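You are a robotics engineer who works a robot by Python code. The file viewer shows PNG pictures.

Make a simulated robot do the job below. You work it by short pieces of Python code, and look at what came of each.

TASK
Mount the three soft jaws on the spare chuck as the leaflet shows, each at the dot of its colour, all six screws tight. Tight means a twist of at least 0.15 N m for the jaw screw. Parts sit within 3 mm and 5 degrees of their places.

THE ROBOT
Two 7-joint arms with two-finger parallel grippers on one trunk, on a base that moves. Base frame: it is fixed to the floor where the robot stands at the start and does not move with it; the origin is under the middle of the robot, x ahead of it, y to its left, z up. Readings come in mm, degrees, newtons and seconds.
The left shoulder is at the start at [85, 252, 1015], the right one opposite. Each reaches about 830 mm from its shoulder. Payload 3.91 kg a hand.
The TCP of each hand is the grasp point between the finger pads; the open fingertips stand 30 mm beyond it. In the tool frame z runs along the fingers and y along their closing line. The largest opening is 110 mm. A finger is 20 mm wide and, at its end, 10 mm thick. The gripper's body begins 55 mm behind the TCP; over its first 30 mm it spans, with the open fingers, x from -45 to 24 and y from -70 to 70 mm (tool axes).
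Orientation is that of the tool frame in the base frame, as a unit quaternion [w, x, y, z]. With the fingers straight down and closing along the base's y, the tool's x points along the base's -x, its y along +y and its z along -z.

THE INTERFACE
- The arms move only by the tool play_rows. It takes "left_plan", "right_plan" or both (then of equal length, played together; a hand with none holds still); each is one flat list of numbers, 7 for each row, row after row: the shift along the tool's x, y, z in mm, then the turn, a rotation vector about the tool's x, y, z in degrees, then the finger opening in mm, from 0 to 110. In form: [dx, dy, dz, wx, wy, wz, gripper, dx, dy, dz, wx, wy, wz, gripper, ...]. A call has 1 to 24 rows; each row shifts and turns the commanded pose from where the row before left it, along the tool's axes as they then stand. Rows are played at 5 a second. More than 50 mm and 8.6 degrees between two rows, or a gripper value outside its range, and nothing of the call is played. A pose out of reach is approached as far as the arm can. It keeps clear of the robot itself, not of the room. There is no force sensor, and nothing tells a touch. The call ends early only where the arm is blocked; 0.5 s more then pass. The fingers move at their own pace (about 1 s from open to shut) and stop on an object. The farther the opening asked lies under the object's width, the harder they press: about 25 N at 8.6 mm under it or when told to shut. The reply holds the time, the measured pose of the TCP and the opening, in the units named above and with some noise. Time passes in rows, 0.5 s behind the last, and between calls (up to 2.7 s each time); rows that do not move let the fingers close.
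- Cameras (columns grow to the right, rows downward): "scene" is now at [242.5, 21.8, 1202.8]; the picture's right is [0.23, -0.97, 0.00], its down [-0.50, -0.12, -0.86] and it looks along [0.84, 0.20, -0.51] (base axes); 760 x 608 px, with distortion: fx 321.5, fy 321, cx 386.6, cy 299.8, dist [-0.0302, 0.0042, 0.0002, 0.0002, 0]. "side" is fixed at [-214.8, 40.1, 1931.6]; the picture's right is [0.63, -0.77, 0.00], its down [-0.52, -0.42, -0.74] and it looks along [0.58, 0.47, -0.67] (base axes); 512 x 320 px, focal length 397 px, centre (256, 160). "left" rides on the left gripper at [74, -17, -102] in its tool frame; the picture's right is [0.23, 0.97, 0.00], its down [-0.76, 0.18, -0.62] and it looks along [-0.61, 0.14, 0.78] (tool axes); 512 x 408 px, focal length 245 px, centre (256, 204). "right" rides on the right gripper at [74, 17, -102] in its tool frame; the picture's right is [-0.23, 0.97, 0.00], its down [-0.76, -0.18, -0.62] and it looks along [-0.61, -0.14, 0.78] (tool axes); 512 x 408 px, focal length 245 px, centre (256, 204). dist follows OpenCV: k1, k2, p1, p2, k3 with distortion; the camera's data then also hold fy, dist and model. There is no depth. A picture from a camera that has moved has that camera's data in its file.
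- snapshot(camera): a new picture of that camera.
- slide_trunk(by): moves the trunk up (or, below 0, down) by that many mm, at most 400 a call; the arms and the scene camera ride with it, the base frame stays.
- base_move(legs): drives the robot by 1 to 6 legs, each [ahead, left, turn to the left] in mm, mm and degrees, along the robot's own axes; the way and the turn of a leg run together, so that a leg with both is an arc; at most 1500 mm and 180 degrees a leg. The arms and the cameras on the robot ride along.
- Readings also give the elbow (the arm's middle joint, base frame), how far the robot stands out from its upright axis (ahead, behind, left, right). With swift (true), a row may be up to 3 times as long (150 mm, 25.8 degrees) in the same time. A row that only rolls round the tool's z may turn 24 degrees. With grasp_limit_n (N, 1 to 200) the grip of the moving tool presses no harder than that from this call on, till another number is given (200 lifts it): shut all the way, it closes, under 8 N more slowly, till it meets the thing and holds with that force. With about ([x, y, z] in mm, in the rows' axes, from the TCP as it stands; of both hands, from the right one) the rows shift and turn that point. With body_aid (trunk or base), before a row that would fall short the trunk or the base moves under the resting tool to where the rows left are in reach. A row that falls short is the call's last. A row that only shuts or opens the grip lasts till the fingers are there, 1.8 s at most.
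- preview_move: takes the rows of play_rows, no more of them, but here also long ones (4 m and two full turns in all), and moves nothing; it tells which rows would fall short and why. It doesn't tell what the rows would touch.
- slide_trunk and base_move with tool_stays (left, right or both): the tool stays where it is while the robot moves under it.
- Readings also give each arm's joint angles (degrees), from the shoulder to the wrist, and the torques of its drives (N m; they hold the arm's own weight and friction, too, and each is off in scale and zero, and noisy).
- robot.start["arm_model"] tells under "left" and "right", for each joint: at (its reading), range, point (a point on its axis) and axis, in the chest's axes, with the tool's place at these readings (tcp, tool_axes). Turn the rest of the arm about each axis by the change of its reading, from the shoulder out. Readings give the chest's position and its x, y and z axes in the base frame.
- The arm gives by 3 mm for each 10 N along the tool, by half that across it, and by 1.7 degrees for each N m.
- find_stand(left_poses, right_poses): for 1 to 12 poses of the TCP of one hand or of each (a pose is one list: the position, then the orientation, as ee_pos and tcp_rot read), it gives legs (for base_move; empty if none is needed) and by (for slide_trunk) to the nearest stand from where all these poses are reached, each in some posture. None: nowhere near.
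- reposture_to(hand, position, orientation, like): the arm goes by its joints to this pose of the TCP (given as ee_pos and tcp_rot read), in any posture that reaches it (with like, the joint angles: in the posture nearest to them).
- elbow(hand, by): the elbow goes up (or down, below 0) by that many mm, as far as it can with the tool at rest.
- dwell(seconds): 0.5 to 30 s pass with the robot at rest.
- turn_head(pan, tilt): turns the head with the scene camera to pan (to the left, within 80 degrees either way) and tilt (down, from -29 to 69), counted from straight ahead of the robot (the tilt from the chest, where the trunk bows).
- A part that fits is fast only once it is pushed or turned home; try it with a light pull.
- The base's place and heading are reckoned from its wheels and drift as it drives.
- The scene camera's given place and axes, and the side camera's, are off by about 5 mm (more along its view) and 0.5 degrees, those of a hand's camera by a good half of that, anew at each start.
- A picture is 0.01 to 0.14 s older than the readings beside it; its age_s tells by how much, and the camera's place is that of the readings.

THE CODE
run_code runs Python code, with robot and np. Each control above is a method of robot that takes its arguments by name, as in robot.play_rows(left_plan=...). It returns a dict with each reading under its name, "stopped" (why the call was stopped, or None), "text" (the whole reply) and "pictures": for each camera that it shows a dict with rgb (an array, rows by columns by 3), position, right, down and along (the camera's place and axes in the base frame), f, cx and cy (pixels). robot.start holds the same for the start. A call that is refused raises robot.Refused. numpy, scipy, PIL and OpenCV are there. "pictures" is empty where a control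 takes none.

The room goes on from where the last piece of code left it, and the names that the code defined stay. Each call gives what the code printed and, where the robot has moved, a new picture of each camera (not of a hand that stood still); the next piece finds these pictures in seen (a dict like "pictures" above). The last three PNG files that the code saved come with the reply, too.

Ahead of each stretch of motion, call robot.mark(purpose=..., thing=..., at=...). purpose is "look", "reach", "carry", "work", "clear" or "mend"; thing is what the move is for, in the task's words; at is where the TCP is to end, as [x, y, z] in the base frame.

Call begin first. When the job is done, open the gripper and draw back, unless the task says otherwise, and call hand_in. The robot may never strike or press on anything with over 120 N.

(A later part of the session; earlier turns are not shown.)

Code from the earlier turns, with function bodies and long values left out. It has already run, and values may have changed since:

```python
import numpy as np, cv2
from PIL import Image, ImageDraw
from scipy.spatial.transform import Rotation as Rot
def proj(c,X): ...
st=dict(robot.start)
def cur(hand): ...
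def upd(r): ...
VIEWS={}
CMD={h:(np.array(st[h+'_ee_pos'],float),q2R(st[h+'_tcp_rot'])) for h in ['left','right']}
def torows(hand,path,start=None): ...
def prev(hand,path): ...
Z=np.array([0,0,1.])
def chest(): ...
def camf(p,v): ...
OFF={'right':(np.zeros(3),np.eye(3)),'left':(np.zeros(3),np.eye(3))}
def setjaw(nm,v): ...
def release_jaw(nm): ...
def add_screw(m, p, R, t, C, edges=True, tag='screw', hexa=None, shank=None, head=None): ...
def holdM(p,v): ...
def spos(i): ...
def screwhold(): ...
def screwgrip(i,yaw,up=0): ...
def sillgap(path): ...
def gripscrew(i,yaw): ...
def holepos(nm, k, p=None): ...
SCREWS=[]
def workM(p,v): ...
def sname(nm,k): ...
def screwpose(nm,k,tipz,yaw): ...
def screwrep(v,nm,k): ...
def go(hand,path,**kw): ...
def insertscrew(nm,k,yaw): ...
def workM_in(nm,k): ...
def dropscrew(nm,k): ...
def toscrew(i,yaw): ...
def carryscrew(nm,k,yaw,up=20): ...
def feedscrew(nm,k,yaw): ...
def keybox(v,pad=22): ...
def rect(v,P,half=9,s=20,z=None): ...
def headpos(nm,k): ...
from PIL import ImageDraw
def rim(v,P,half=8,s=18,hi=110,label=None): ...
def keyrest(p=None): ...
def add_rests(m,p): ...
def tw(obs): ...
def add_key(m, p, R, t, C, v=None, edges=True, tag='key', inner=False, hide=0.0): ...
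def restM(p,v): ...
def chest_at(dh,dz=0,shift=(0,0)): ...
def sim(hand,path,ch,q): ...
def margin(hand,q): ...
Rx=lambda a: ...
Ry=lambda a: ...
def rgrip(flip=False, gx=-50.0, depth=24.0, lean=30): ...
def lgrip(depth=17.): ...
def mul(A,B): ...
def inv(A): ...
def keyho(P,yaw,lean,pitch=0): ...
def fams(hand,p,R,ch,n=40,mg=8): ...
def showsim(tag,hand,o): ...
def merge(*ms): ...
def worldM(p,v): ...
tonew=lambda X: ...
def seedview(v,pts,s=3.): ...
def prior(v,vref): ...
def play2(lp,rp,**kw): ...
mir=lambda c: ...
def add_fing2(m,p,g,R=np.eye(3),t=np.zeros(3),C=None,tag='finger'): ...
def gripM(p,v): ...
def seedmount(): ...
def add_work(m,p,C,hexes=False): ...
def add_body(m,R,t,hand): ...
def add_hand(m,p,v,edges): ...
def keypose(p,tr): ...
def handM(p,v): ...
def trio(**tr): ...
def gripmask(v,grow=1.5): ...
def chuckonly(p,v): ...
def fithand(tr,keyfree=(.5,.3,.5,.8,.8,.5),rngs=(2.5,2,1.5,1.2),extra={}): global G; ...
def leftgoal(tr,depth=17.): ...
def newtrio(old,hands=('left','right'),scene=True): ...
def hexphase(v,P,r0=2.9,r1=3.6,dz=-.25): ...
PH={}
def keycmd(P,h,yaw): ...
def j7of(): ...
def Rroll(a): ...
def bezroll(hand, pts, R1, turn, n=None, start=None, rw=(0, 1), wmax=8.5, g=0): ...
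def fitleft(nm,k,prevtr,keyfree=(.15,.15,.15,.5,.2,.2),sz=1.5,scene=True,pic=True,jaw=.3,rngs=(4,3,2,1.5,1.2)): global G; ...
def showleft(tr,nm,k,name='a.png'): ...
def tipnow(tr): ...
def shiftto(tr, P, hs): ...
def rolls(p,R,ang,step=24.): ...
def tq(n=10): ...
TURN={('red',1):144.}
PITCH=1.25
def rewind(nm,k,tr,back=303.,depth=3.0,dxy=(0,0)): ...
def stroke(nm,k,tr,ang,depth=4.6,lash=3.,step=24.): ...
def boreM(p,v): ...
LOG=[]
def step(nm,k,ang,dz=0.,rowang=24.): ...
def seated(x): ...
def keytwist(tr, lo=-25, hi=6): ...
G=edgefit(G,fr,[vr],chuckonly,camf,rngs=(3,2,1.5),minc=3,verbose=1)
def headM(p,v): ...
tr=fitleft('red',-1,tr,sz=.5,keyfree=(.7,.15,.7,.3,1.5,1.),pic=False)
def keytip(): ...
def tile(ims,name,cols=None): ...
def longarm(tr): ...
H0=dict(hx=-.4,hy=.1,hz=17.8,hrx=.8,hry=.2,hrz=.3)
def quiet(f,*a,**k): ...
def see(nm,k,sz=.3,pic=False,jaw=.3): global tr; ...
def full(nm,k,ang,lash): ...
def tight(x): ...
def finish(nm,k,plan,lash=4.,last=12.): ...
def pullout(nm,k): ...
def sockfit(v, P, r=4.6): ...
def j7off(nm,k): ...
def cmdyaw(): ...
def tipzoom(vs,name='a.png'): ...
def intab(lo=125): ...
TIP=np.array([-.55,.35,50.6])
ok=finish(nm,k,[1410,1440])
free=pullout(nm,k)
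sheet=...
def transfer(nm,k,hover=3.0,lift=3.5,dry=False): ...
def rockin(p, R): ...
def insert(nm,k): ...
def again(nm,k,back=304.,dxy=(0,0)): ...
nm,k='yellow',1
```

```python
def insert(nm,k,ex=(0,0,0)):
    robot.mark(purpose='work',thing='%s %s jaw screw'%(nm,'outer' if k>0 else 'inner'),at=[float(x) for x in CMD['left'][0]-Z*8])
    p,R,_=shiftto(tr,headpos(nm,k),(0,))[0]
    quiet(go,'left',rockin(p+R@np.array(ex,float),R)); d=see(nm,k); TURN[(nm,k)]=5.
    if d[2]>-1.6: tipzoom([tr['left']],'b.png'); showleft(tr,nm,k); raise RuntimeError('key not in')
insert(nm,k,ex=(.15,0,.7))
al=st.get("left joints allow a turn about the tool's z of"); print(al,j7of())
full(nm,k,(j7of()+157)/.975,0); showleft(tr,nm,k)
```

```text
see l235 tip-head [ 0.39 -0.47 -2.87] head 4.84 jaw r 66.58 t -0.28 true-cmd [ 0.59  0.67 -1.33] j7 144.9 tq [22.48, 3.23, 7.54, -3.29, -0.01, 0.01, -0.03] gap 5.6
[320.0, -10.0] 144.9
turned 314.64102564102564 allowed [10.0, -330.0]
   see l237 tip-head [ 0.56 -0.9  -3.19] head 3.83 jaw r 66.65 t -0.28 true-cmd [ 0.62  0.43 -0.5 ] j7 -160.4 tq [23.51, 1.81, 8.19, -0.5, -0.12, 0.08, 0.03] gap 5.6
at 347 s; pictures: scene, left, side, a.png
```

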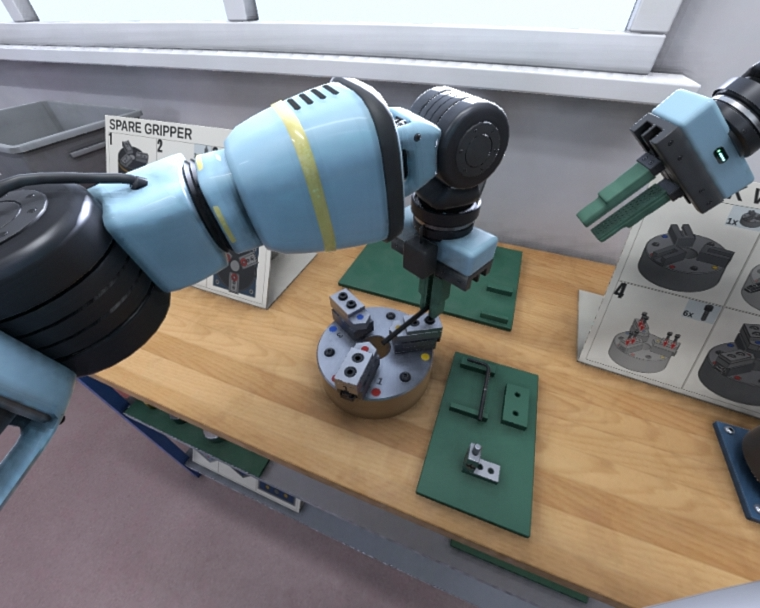

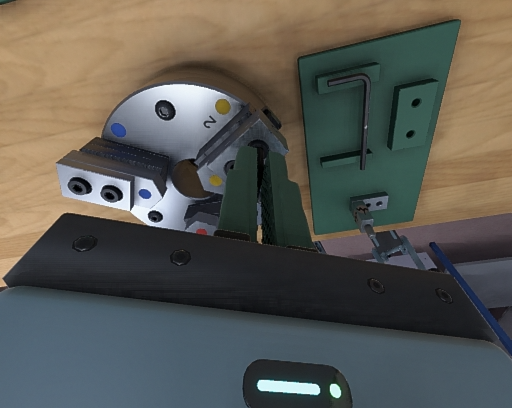

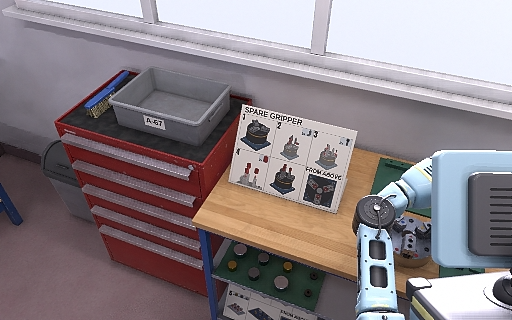

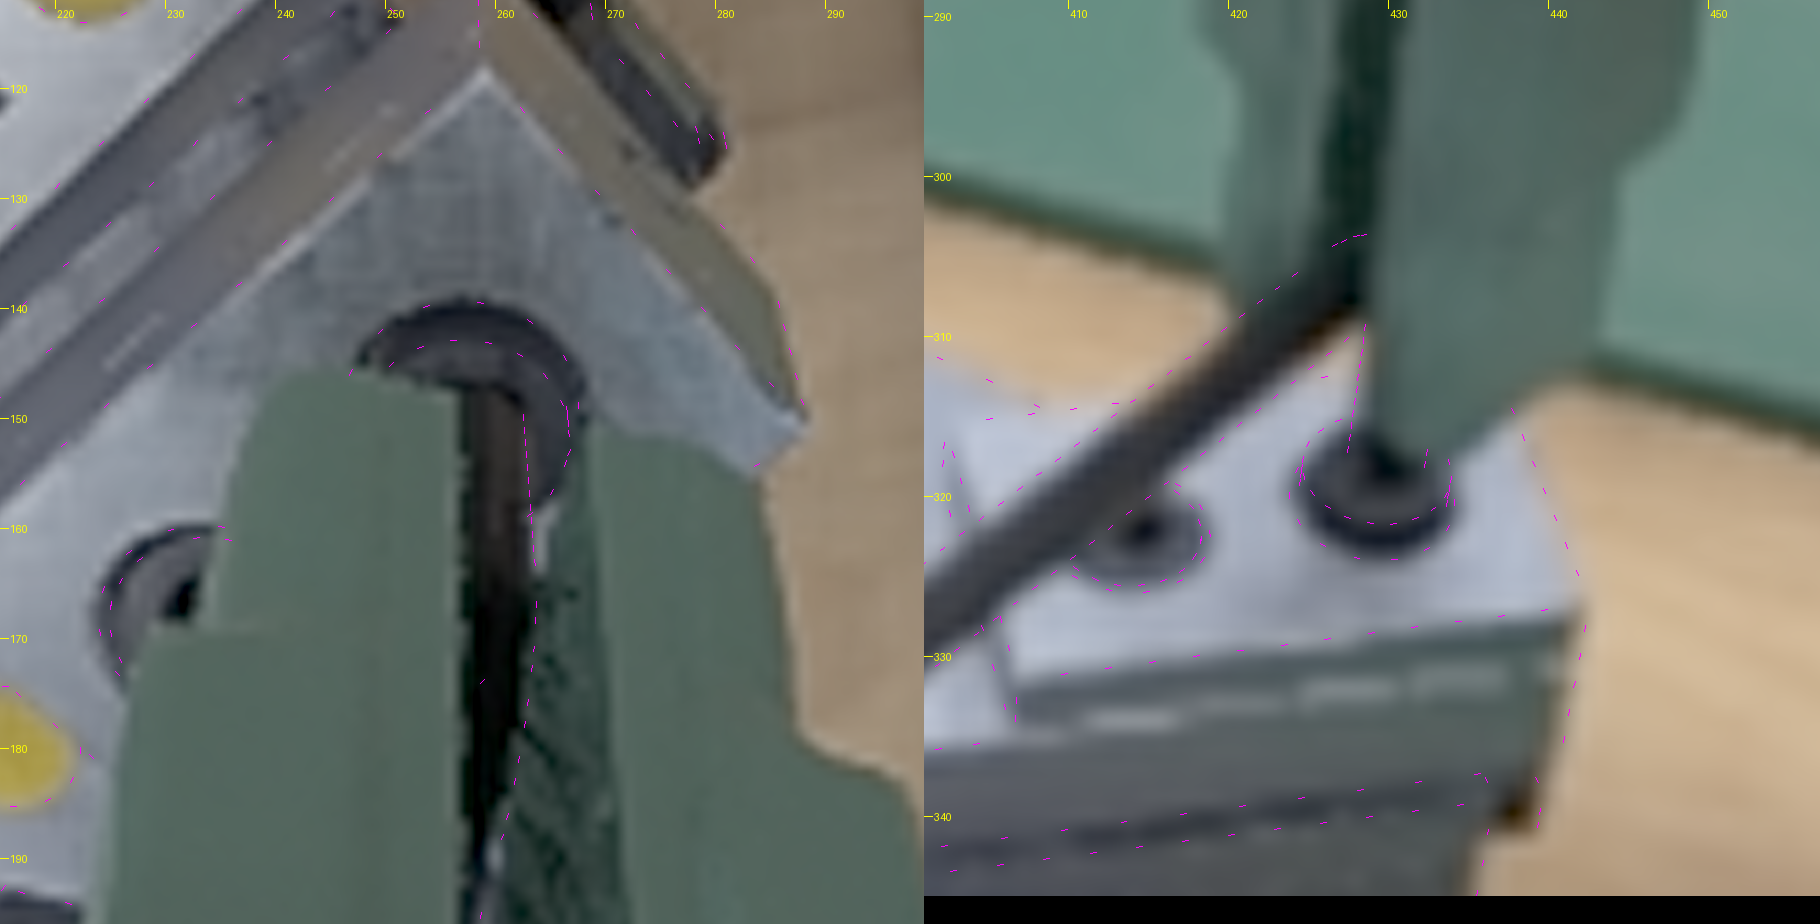

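```python
def tight(x): return x[0]<-.22 and x[1]>5.7 or x[1]>6.15 or x[3]
def autodxy(nm,k):
    d=tipnow(tr)-headpos(nm,k); return tuple(np.clip((np.array([.4,-.4])-d[:2])*.6,-.4,.4))
for i in range(3):
    again(nm,k,dxy=autodxy(nm,k)); full(nm,k,296,0)
again(nm,k,dxy=autodxy(nm,k)); showleft(tr,nm,k)
```

```text
see l239 tip-head [0.03 0.4  0.79] head 3.75 jaw r 66.50 t -0.36 true-cmd [0.05 0.82 2.92] j7 132.3 tq [19.99, 2.46, 5.96, -2.25, 0.01, 0.26, -0.02] gap 5.5
Traceback (most recent call last):
  File "code203", line 5, in <module>
    again(nm,k,dxy=autodxy(nm,k)); full(nm,k,296,0)
    ~~~~~^^^^^^^^^^^^^^^^^^^^^^^^
  File "code201", line 26, in again
    if d[2]>-1.6: tipzoom([tr['left']],'b.png'); showleft(tr,nm,k); raise RuntimeError('key not in')
                                                                    ^^^^^^^^^^^^^^^^^^^^^^^^^^^^^^^^
RuntimeError: key not in
at 351 s; pictures: scene, left, side, b.png, a.png
```

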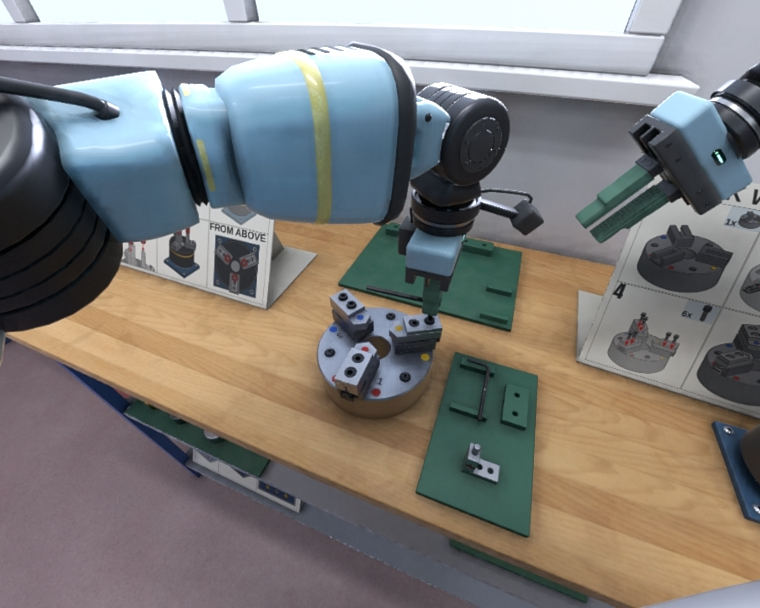

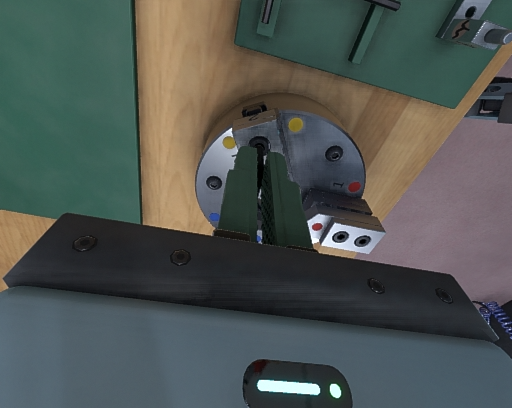

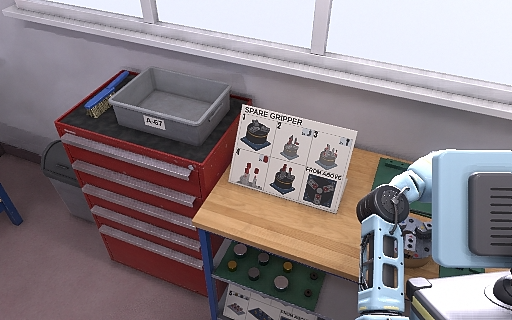

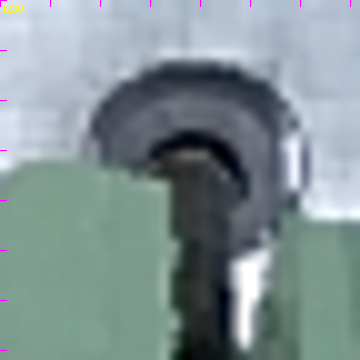

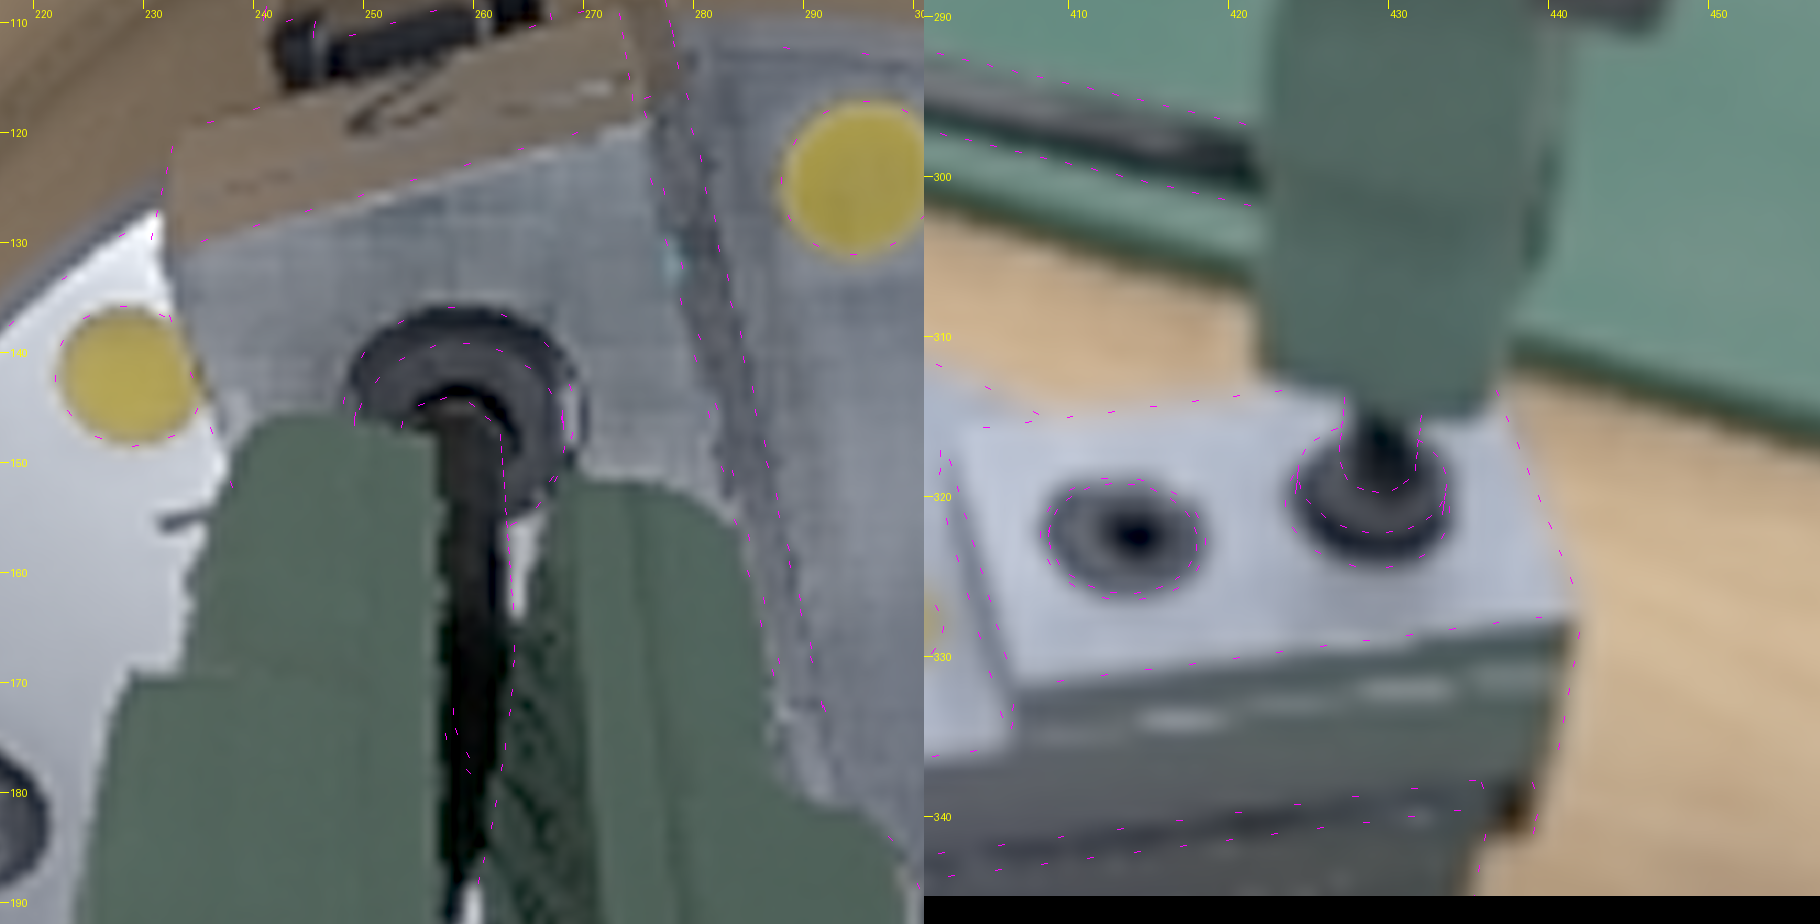

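```python
print(TIP); intab(199)
print({k_:round(float(G[k_]),2) for k_ in ['hx','hy','hz','hrx','hry','hrz']},H0)
tipzoom(['l129','l161','l183','l199','l203','l225','l231','l233','l239'])
```

```text
[-0.55  0.35 50.6 ]
l199 ('yellow', -1) yaw 143 [ 1.54 -0.44  7.6 ] tool [ 1.51 -0.63 -7.6 ] cmd [ 1.21 -1.46  8.36] gap 5.4
l201 ('yellow', -1) yaw 142 [-0.25 -1.44  5.12] tool [ 0.69  1.26 -5.13] cmd [ 0.01 -1.89  1.83] gap 5.4
l203 ('yellow', -1) yaw 142 [ 0.14 -1.01  5.15] tool [ 0.74  0.7  -5.15] cmd [ 0.76 -1.14  4.43] gap 5.4
l205 ('yellow', -1) yaw 142 [ 1.57 -0.97  4.64] tool [ 1.83 -0.21 -4.64] cmd [ 1.33 -1.7   4.13] gap 5.4
l207 ('yellow', -1) yaw 135 [ 1.3  -0.49  2.03] tool [ 1.26 -0.58 -2.03] cmd [ 1.05 -1.74  2.13] gap 5.4
l209 ('yellow', -1) yaw 173 [ 1.16 -0.95 -0.58] tool [1.27 0.79 0.58] cmd [ 0.9  -1.73 -0.31] gap 5.4
l211 ('yellow', -1) yaw 173 [-0.24  0.13 -0.55] tool [-0.26 -0.09  0.55] cmd [-0.56 -0.35 -0.31] gap 5.4
l213 ('yellow', -1) yaw 117 [-0.28  0.12  0.16] tool [-0.24  0.19 -0.16] cmd [-0.41 -0.75  0.3 ] gap 5.3
l215 ('yellow', -1) yaw 173 [ 0.5  -0.22 -1.34] tool [0.53 0.16 1.34] cmd [-0.22 -0.81 -1.18] gap 5.3
l217 ('yellow', -1) yaw 116 [-0.37 -0.16 -1.66] tool [-0.02  0.4   1.66] cmd [-0.22 -0.81 -0.92] gap 5.3
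l219 ('yellow', -1) yaw 173 [ 0.22 -0.14 -2.23] tool [0.22 0.12 2.23] cmd [-0.06 -0.72 -1.74] gap 5.3
l221 ('yellow', -1) yaw 116 [-0.02  0.08 -2.39] tool [-0.08 -0.01  2.39] cmd [-0.06 -0.72 -1.6 ] gap 5.3
l223 ('yellow', -1) yaw 173 [ 0.53 -0.41 -2.87] tool [0.57 0.35 2.87] cmd [-0.07 -0.75 -2.73] gap 5.3
l225 ('yellow', -1) yaw 117 [-0.73  0.61  0.86] tool [-0.87  0.37 -0.87] cmd [-0.07 -0.75 -3.14] gap 5.3
l227 ('yellow', -1) yaw 109 [ 0.23  0.46 -1.44] tool [-0.37 -0.37  1.44] cmd [-0.07 -0.75 -1.54] gap 5.3
l229 ('yellow', -1) yaw -122 [ 1.1  -0.43 -3.51] tool [0.22 1.17 3.5 ] cmd [-0.07 -0.75 -4.47] gap 5.8
l231 ('yellow', -1) yaw -111 [ 0.52 -0.23  1.42] tool [-0.04  0.56 -1.42] cmd [-0.07 -0.75  1.53] gap 5.6
l233 ('yellow', 1) yaw 133 [-0.12  0.4   3.02] tool [-0.36 -0.19 -3.02] cmd [ 0.25 -0.62  4.75] gap 5.6
l235 ('yellow', 1) yaw 121 [ 0.49 -0.48 -1.78] tool [ 0.65 -0.18  1.79] cmd [ 0.57 -1.24 -0.45] gap 5.6
l237 ('yellow', 1) yaw 171 [ 0.71 -0.9  -3.11] tool [0.8  0.78 3.12] cmd [ 0.42 -1.05 -2.61] gap 5.6
l239 ('yellow', 1) yaw 107 [0.03 0.4  0.79] tool [-0.37 -0.15 -0.79] cmd [ 0.32 -0.75 -2.12] gap 5.5
{'hx': -0.38, 'hy': 0.16, 'hz': 17.87, 'hrx': 0.81, 'hry': 0.53, 'hrz': -0.33} {'hx': -0.4, 'hy': 0.1, 'hz': 17.8, 'hrx': 0.8, 'hry': 0.2, 'hrz': 0.3}
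at 351 s; pictures: a.png
```

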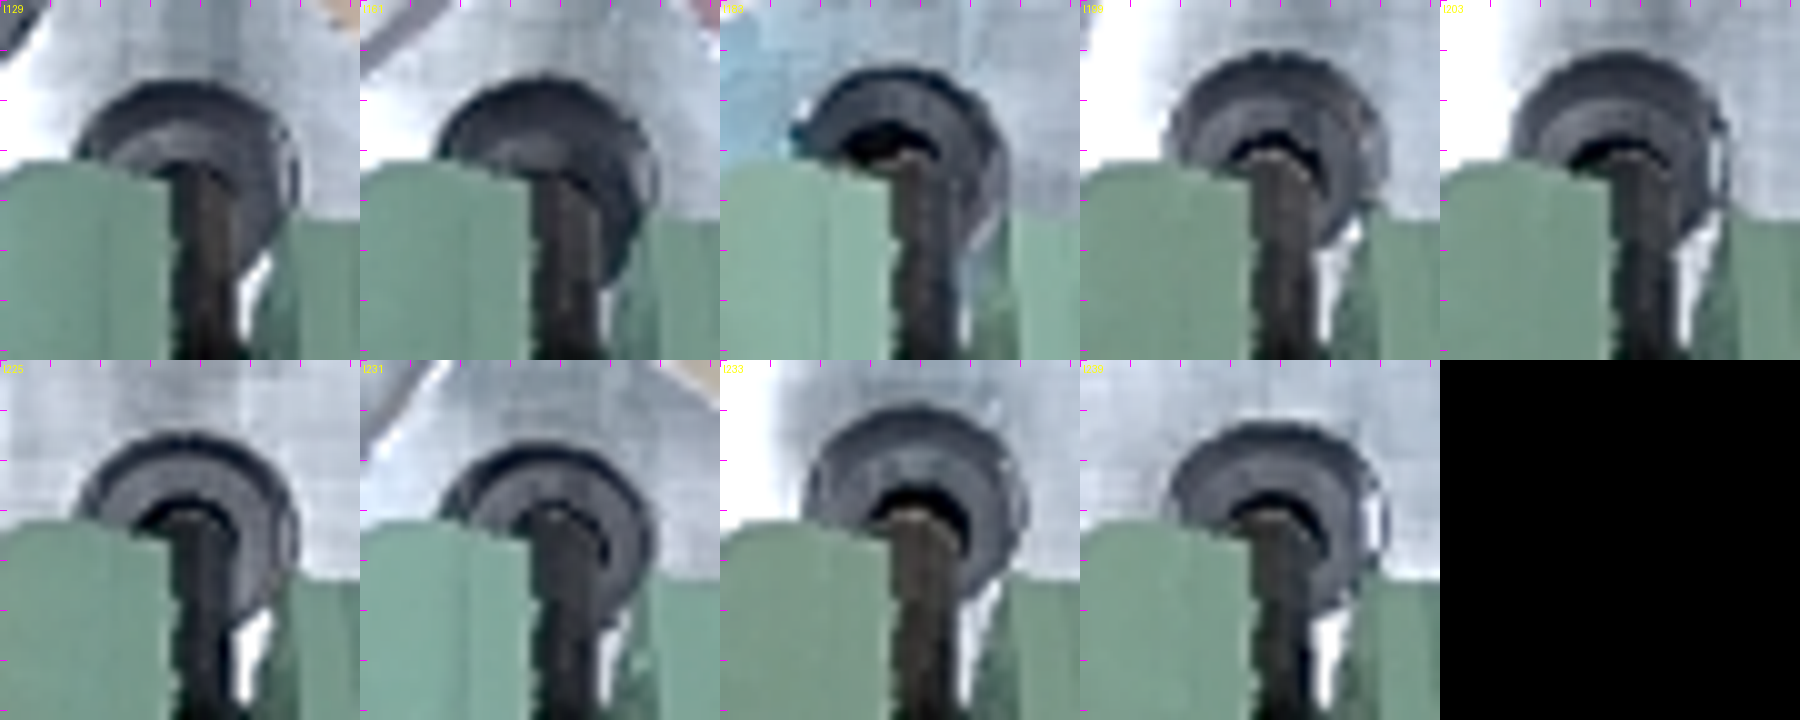

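```python
TIP=np.array([-.85,.25,51.1])
p0,R0=CMD['left']; s_=np.array([.25,-.7,0]); lev=p0+s_+Z*3.3
robot.mark(purpose='mend',thing='hex key into the yellow outer screw',at=[float(x) for x in p0+s_])
path=[(p0+Z*4.4,R0@Rroll(-5),0),(lev+Z*.8,R0@Rroll(-12),0),(lev-Z*.7,R0@Rroll(-12),0),(lev-Z*1.1,R0@Rroll(-8),0),(lev-Z*1.5,R0@Rroll(-4),0),(lev-Z*2,R0@Rroll(0),0),(lev-Z*2.8,R0@Rroll(0),0)]
quiet(go,'left',path); d=see(nm,k); tipzoom(['l239',tr['left']])
```

```text
see l241 tip-head [ 0.27 -0.11 -2.72] head 3.68 jaw r 66.45 t -0.42 true-cmd [ 0.08  0.95 -0.67] j7 132.4 tq [23.23, 3.2, 7.16, -2.66, -0.02, 0.06, 0.03] gap 5.5
at 353 s; pictures: scene, side, a.png
```

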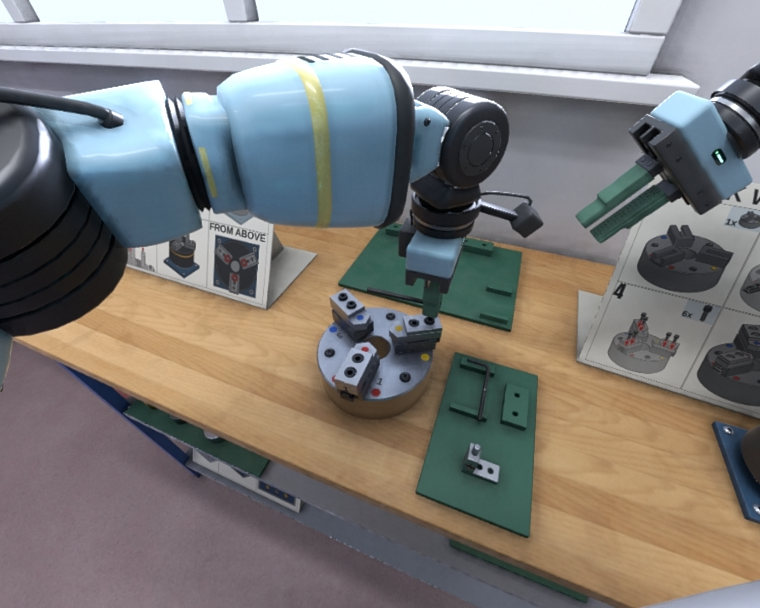

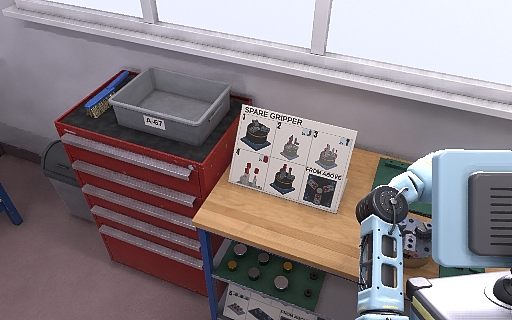

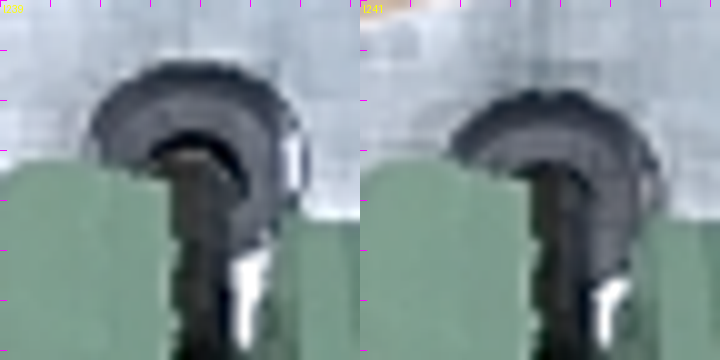

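```python
GOOD={}; GOOD[(nm,k)]=CMD['left'][0][:2].copy(); print(GOOD[(nm,k)]-headpos(nm,k)[:2])
def stroke(nm,k,tr,ang,depth=4.6,lash=0.,step=24.):
    p0,R0=CMD['left']; d=headpos(nm,k)-tipnow(tr); p=np.r_[GOOD[(nm,k)]+[-.3,.35],p0[2]+d[2]-depth-PITCH*ang/360*.4]
    go('left',[(p,R0,0)]+rolls(p,R0,ang,step)); TURN[(nm,k)]=TURN.get((nm,k),0)+ang-lash; G[sname(nm,k)+'z']-=PITCH*(ang-lash)/360
def again(nm,k,back=304.):
    p0,R0=CMD['left']; top=headpos(nm,k)[2]-tipnow(tr)[2]; lev=np.r_[GOOD[(nm,k)],p0[2]+top]; up=lev+Z*2.
    path=[(p0+Z*(top*.6),R0,0),(up,R0,0)]+rolls(up,R0,-(back+4)); R1=path[-1][1]
    quiet(go,'left',path+rockin(lev,R1)); TURN[(nm,k)]+=4; d=see(nm,k)
    if d[2]>-1.6: tipzoom([tr['left']],'b.png'); showleft(tr,nm,k); raise RuntimeError('key not in')
robot.mark(purpose='work',thing='yellow outer jaw screw',at=[float(x) for x in CMD['left'][0]-Z*5])
full(nm,k,296,0)
for i in range(2):
    again(nm,k); full(nm,k,296,0)
again(nm,k); showleft(tr,nm,k)
```

```text
[ 0.31 -1.49]
turned 614.6410256410256 allowed [10.0, -330.0]
   see l243 tip-head [ 0.3  -0.78 -3.75] head 2.44 jaw r 66.60 t -0.35 true-cmd [ 1.04  0.39 -0.65] j7 -160.8 tq [23.2, 2.03, 8.6, -0.63, -0.05, 0.18, 0.0] gap 5.5
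   see l245 tip-head [ 0.24 -0.35 -1.78] head 2.34 jaw r 66.48 t -0.41 true-cmd [0.11 0.58 0.17] j7 131.8 tq [22.6, 2.75, 7.23, -2.46, -0.04, 0.17, -0.03] gap 5.5
turned 914.6410256410256 allowed [10.0, -330.0]
   see l247 tip-head [ 0.34 -0.83 -3.75] head 1.15 jaw r 66.55 t -0.27 true-cmd [0.92 0.5  0.25] j7 -160.7 tq [23.54, 1.02, 8.37, -0.67, 0.01, -0.33, -0.02] gap 5.5
   see l249 tip-head [ 0.35 -0.4   0.14] head 1.01 jaw r 66.55 t -0.29 true-cmd [0.28 0.4  2.94] j7 131.9 tq [18.52, 2.87, 5.62, -2.6, -0.44, 0.56, -0.03] gap 5.5
Traceback (most recent call last):
  File "code206", line 13, in <module>
    again(nm,k); full(nm,k,296,0)
    ~~~~~^^^^^^
  File "code206", line 9, in again
    if d[2]>-1.6: tipzoom([tr['left']],'b.png'); showleft(tr,nm,k); raise RuntimeError('key not in')
                                                                    ^^^^^^^^^^^^^^^^^^^^^^^^^^^^^^^^
RuntimeError: key not in
at 368 s; pictures: scene, side, b.png, a.png
```

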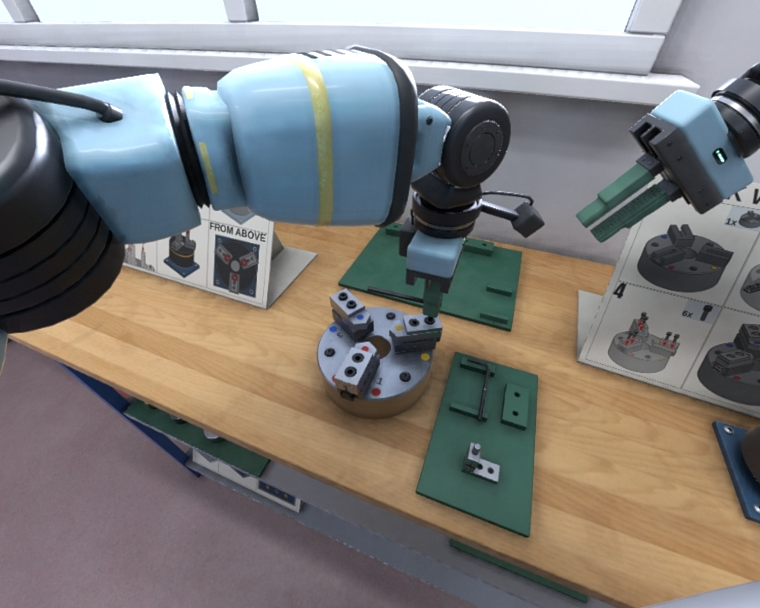

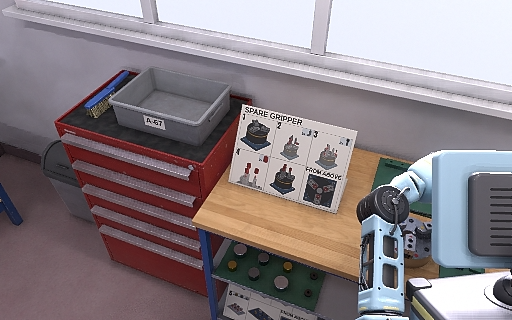

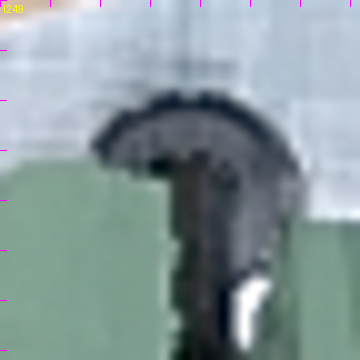

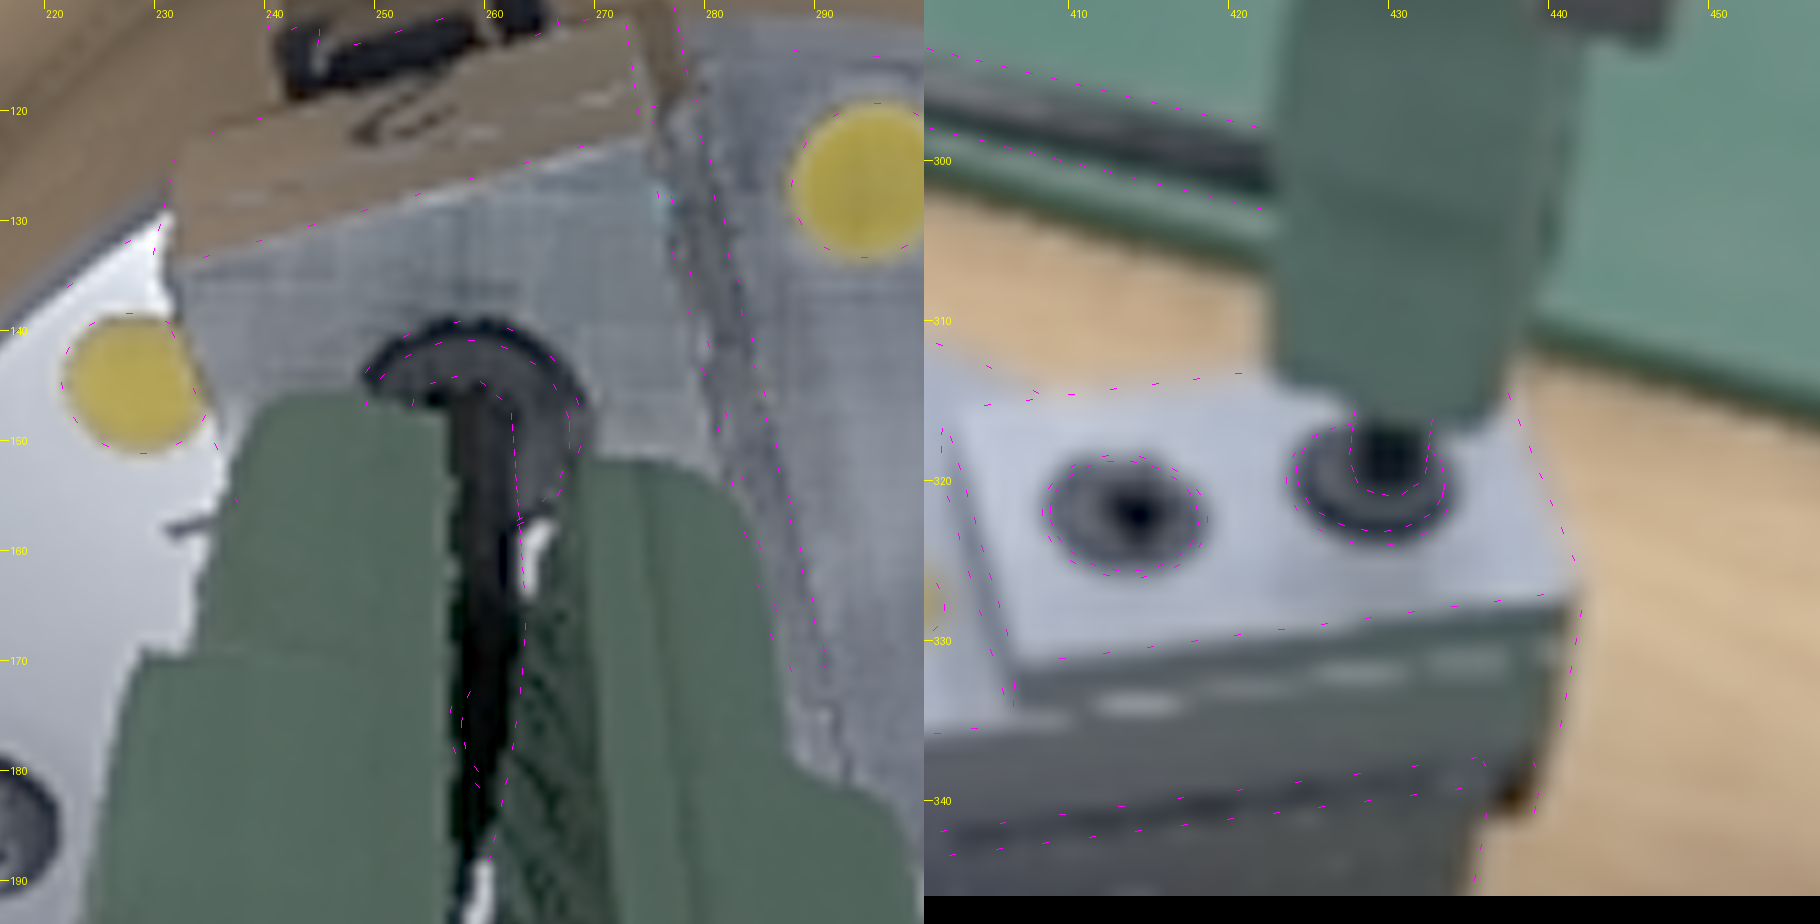

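```python
p0,R0=CMD['left']; GOOD[(nm,k)]+=[-.1,.28]; lev=np.r_[GOOD[(nm,k)],p0[2]+2.9]
robot.mark(purpose='mend',thing='hex key into the yellow outer screw',at=[float(x) for x in lev-Z*3])
path=[(p0+Z*4.2,R0@Rroll(-4),0),(lev+Z*.8,R0@Rroll(-8),0),(lev-Z*1.,R0@Rroll(-8),0),(lev-Z*2,R0@Rroll(-8),0),(lev-Z*2.3,R0@Rroll(-4),0),(lev-Z*3,R0@Rroll(0),0)]
quiet(go,'left',path); d=see(nm,k); tipzoom(['l249',tr['left']])
```

```text
see l251 tip-head [ 0.4  -0.33 -2.9 ] head 0.85 jaw r 66.51 t -0.39 true-cmd [ 0.69  0.26 -0.16] j7 131.4 tq [22.25, 3.37, 6.29, -3.67, -0.5, 0.28, -0.05] gap 5.5
at 369 s; pictures: scene, left, side, a.png
```

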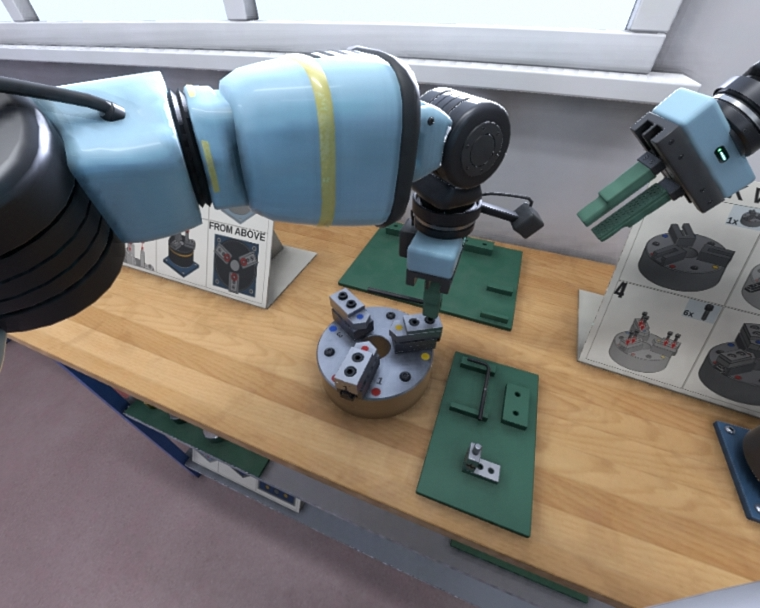

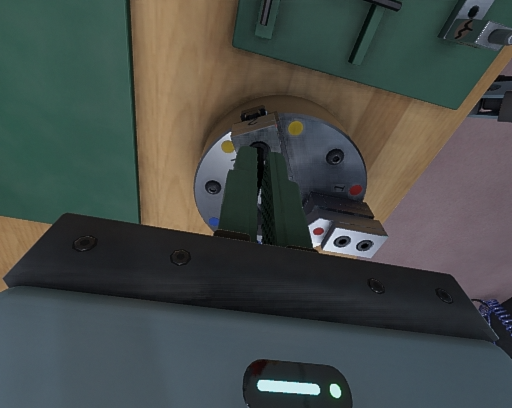

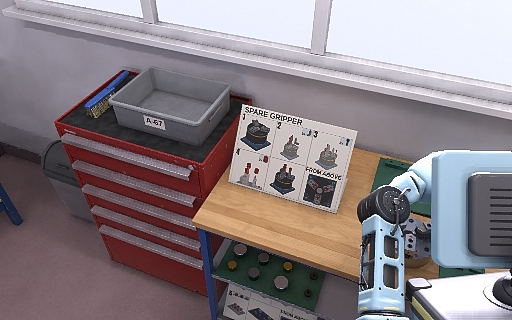

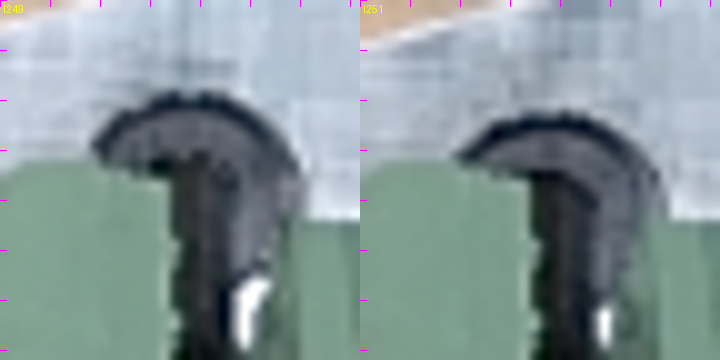

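```python
ims=[]
for v,s_ in (('s218',('yellow',-1)),('s222',('yellow',-1)),('s226',('yellow',-1)),('s242',('yellow',1)),('s246',('yellow',1)),('s252',('yellow',1))):
    u_=proj(camf(G,v),holepos(*s_))[0].round().astype(int); im=np.asarray(VIEWS[v]['c']['rgb'])[u_[1]-10:u_[1]+10,u_[0]-10:u_[0]+10]
    im=Image.fromarray(im).resize((300,300),Image.BICUBIC); ImageDraw.Draw(im).text((3,3),v,fill=(255,0,0)); ims.append(im)
sheet=Image.new('RGB',(900,600))
for i,im in enumerate(ims): sheet.paste(im,((i%3)*300,(i//3)*300))
sheet.save('a.png')
```

```text
Traceback (most recent call last):
  File "code208", line 4, in <module>
    im=Image.fromarray(im).resize((300,300),Image.BICUBIC); ImageDraw.Draw(im).text((3,3),v,fill=(255,0,0)); ims.append(im)
       ~~~~~~~~~~~~~~~^^^^
TypeError: Cannot handle this data type: (1, 1, 3), <f4
at 369 s; pictures: none, as the robot has not moved
```

```python
ims=[]
for v,s_ in (('s218',('yellow',-1)),('s222',('yellow',-1)),('s226',('yellow',-1)),('s242',('yellow',1)),('s246',('yellow',1)),('s252',('yellow',1))):
    u_=proj(camf(G,v),holepos(*s_))[0].round().astype(int); im=np.asarray(VIEWS[v]['c']['rgb'])[u_[1]-10:u_[1]+10,u_[0]-10:u_[0]+10].clip(0,255).astype(np.uint8)
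    im=Image.fromarray(im).resize((300,300),Image.BICUBIC); ImageDraw.Draw(im).text((3,3),v,fill=(255,0,0)); ims.append(im)
sheet=Image.new('RGB',(900,600))
for i,im in enumerate(ims): sheet.paste(im,((i%3)*300,(i//3)*300))
sheet.save('a.png')
```

```text
at 369 s; pictures: a.png
```

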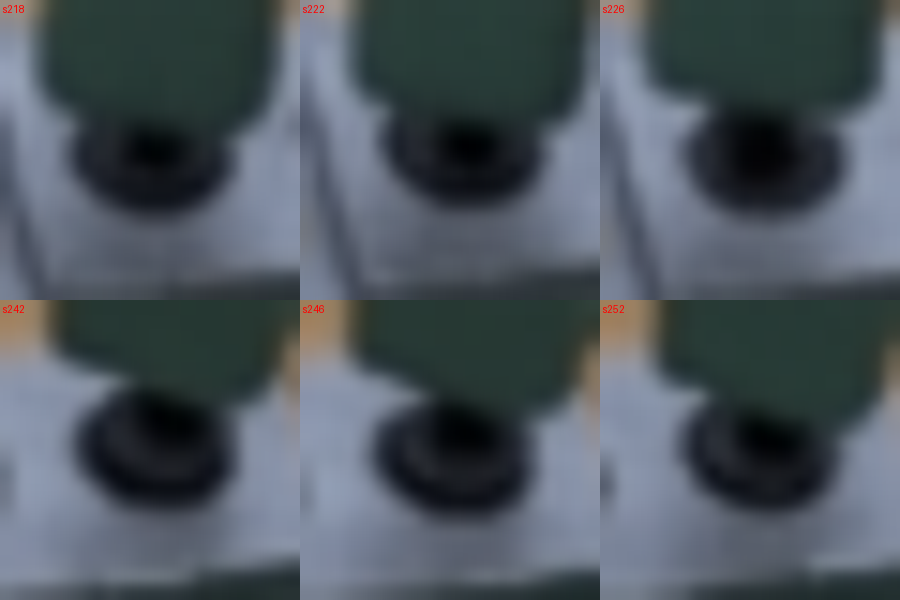

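```python
def again(nm,k,back=304.):
    p0,R0=CMD['left']; top=headpos(nm,k)[2]-tipnow(tr)[2]; lev=np.r_[GOOD[(nm,k)],p0[2]+top]; up=lev+Z*2.2
    path=[(p0+Z*(top*.6),R0,0),(up,R0,0)]+rolls(up,R0,-back); R1=path[-1][1]
    path+=[(up-Z*.8,R1,0),(lev-Z*.6,R1,0),(lev-Z*2.,R1,0),(lev-Z*2.6,R1@Rroll(4),0),(lev-Z*3.2,R1@Rroll(8),0)]
    quiet(go,'left',path); TURN[(nm,k)]+=4; d=see(nm,k)
    if d[2]>-1.6: tipzoom([tr['left']],'b.png'); showleft(tr,nm,k); raise RuntimeError('key not in')
robot.mark(purpose='work',thing='yellow outer jaw screw',at=[float(x) for x in CMD['left'][0]-Z*3])
GOOD[(nm,k)]+=[-.1,.1]
full(nm,k,296,0); again(nm,k)
def finish(nm,k,plan,last=12.):
    p0,R0=CMD['left']; d=tipnow(tr)-headpos(nm,k); dz=max(0,4.5+d[2]); x=None
    p=np.r_[GOOD[(nm,k)]+[-.3,.35],p0[2]-dz]
    for i,goal in enumerate(plan):
        x=step(nm,k,goal-TURN[(nm,k)],to=p if i==0 else None)
        if tight(x) or x[0]<-.12: break
    while not tight(x):
        if j7of()-last<-169: print('end of the wrist'); return False
        x=step(nm,k,last if x[0]>-.17 else 6.)
    return True
def step(nm,k,ang,to=None,rowang=24.):
    p0,R0=CMD['left']; p=p0 if to is None else to; path=([(p,R0,0)] if to is not None else [])+rolls(p,R0,ang,rowang); rows=torows('left',path)
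    r=upd(robot.play_rows(left_plan=[x for r_ in rows for x in r_])); CMD['left']=path[-1][:2]
    TURN[(nm,k)]+=ang; G[sname(nm,k)+'z']=max(.15,G[sname(nm,k)+'z']-PITCH*ang/360)
    lag=Rot.from_matrix(cur('left')[1].T@CMD['left'][1]).as_rotvec(degrees=True)[2]; t7=st['left_joint torques'][6]; g=st['left_finger_gap']
    print(nm,k,'turned',round(TURN[(nm,k)]),'j7',j7of(),'torque',t7,'gap',g,'lag',round(lag,2),r['stopped'] or ''); LOG.append((nm,k,TURN[(nm,k)],t7,g,lag))
    if r['stopped']: CMD['left']=cur('left')
    return t7,g,lag,r['stopped']
ok=finish(nm,k,[1410,1440]); print(ok); d=see(nm,k,pic=True)
```

```text
turned 1214.6410256410256 allowed [10.0, -330.0]
   see l253 tip-head [ 0.35 -0.81 -3.3 ] head -0.18 jaw r 66.59 t -0.29 true-cmd [1.05 0.26 0.54] j7 -161.0 tq [21.56, 2.17, 7.07, -0.48, -0.26, -0.6, -0.04] gap 5.5
   see l255 tip-head [ 0.27 -0.34 -4.  ] head -0.18 jaw r 66.45 t -0.33 true-cmd [ 0.32  0.31 -0.27] j7 132.1 tq [21.46, 3.11, 7.27, -2.32, -0.17, 0.19, -0.08] gap 5.5
yellow 1 turned 1410 j7 -56.7 torque 0.02 gap 5.5 lag -0.43 
yellow 1 turned 1440 j7 -86.4 torque -0.06 gap 5.5 lag -0.11 
yellow 1 turned 1452 j7 -98.5 torque -0.18 gap 5.6 lag -0.23 
yellow 1 turned 1458 j7 -104.6 torque -0.2 gap 5.7 lag -0.23 
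yellow 1 turned 1464 j7 -110.3 torque -0.22 gap 5.7 lag 0.07 
yellow 1 turned 1470 j7 -116.3 torque -0.23 gap 6.7 lag 0.02 
True
   see l257 tip-head [ 1.3  -1.07 -4.01] head 0.03 jaw r 66.52 t -0.32 true-cmd [1.89 0.45 0.43] j7 -116.3 tq [24.01, 1.68, 7.65, -1.0, -0.11, -0.84, -0.23] gap 6.7
at 382 s; pictures: scene, left, side, a.png
```

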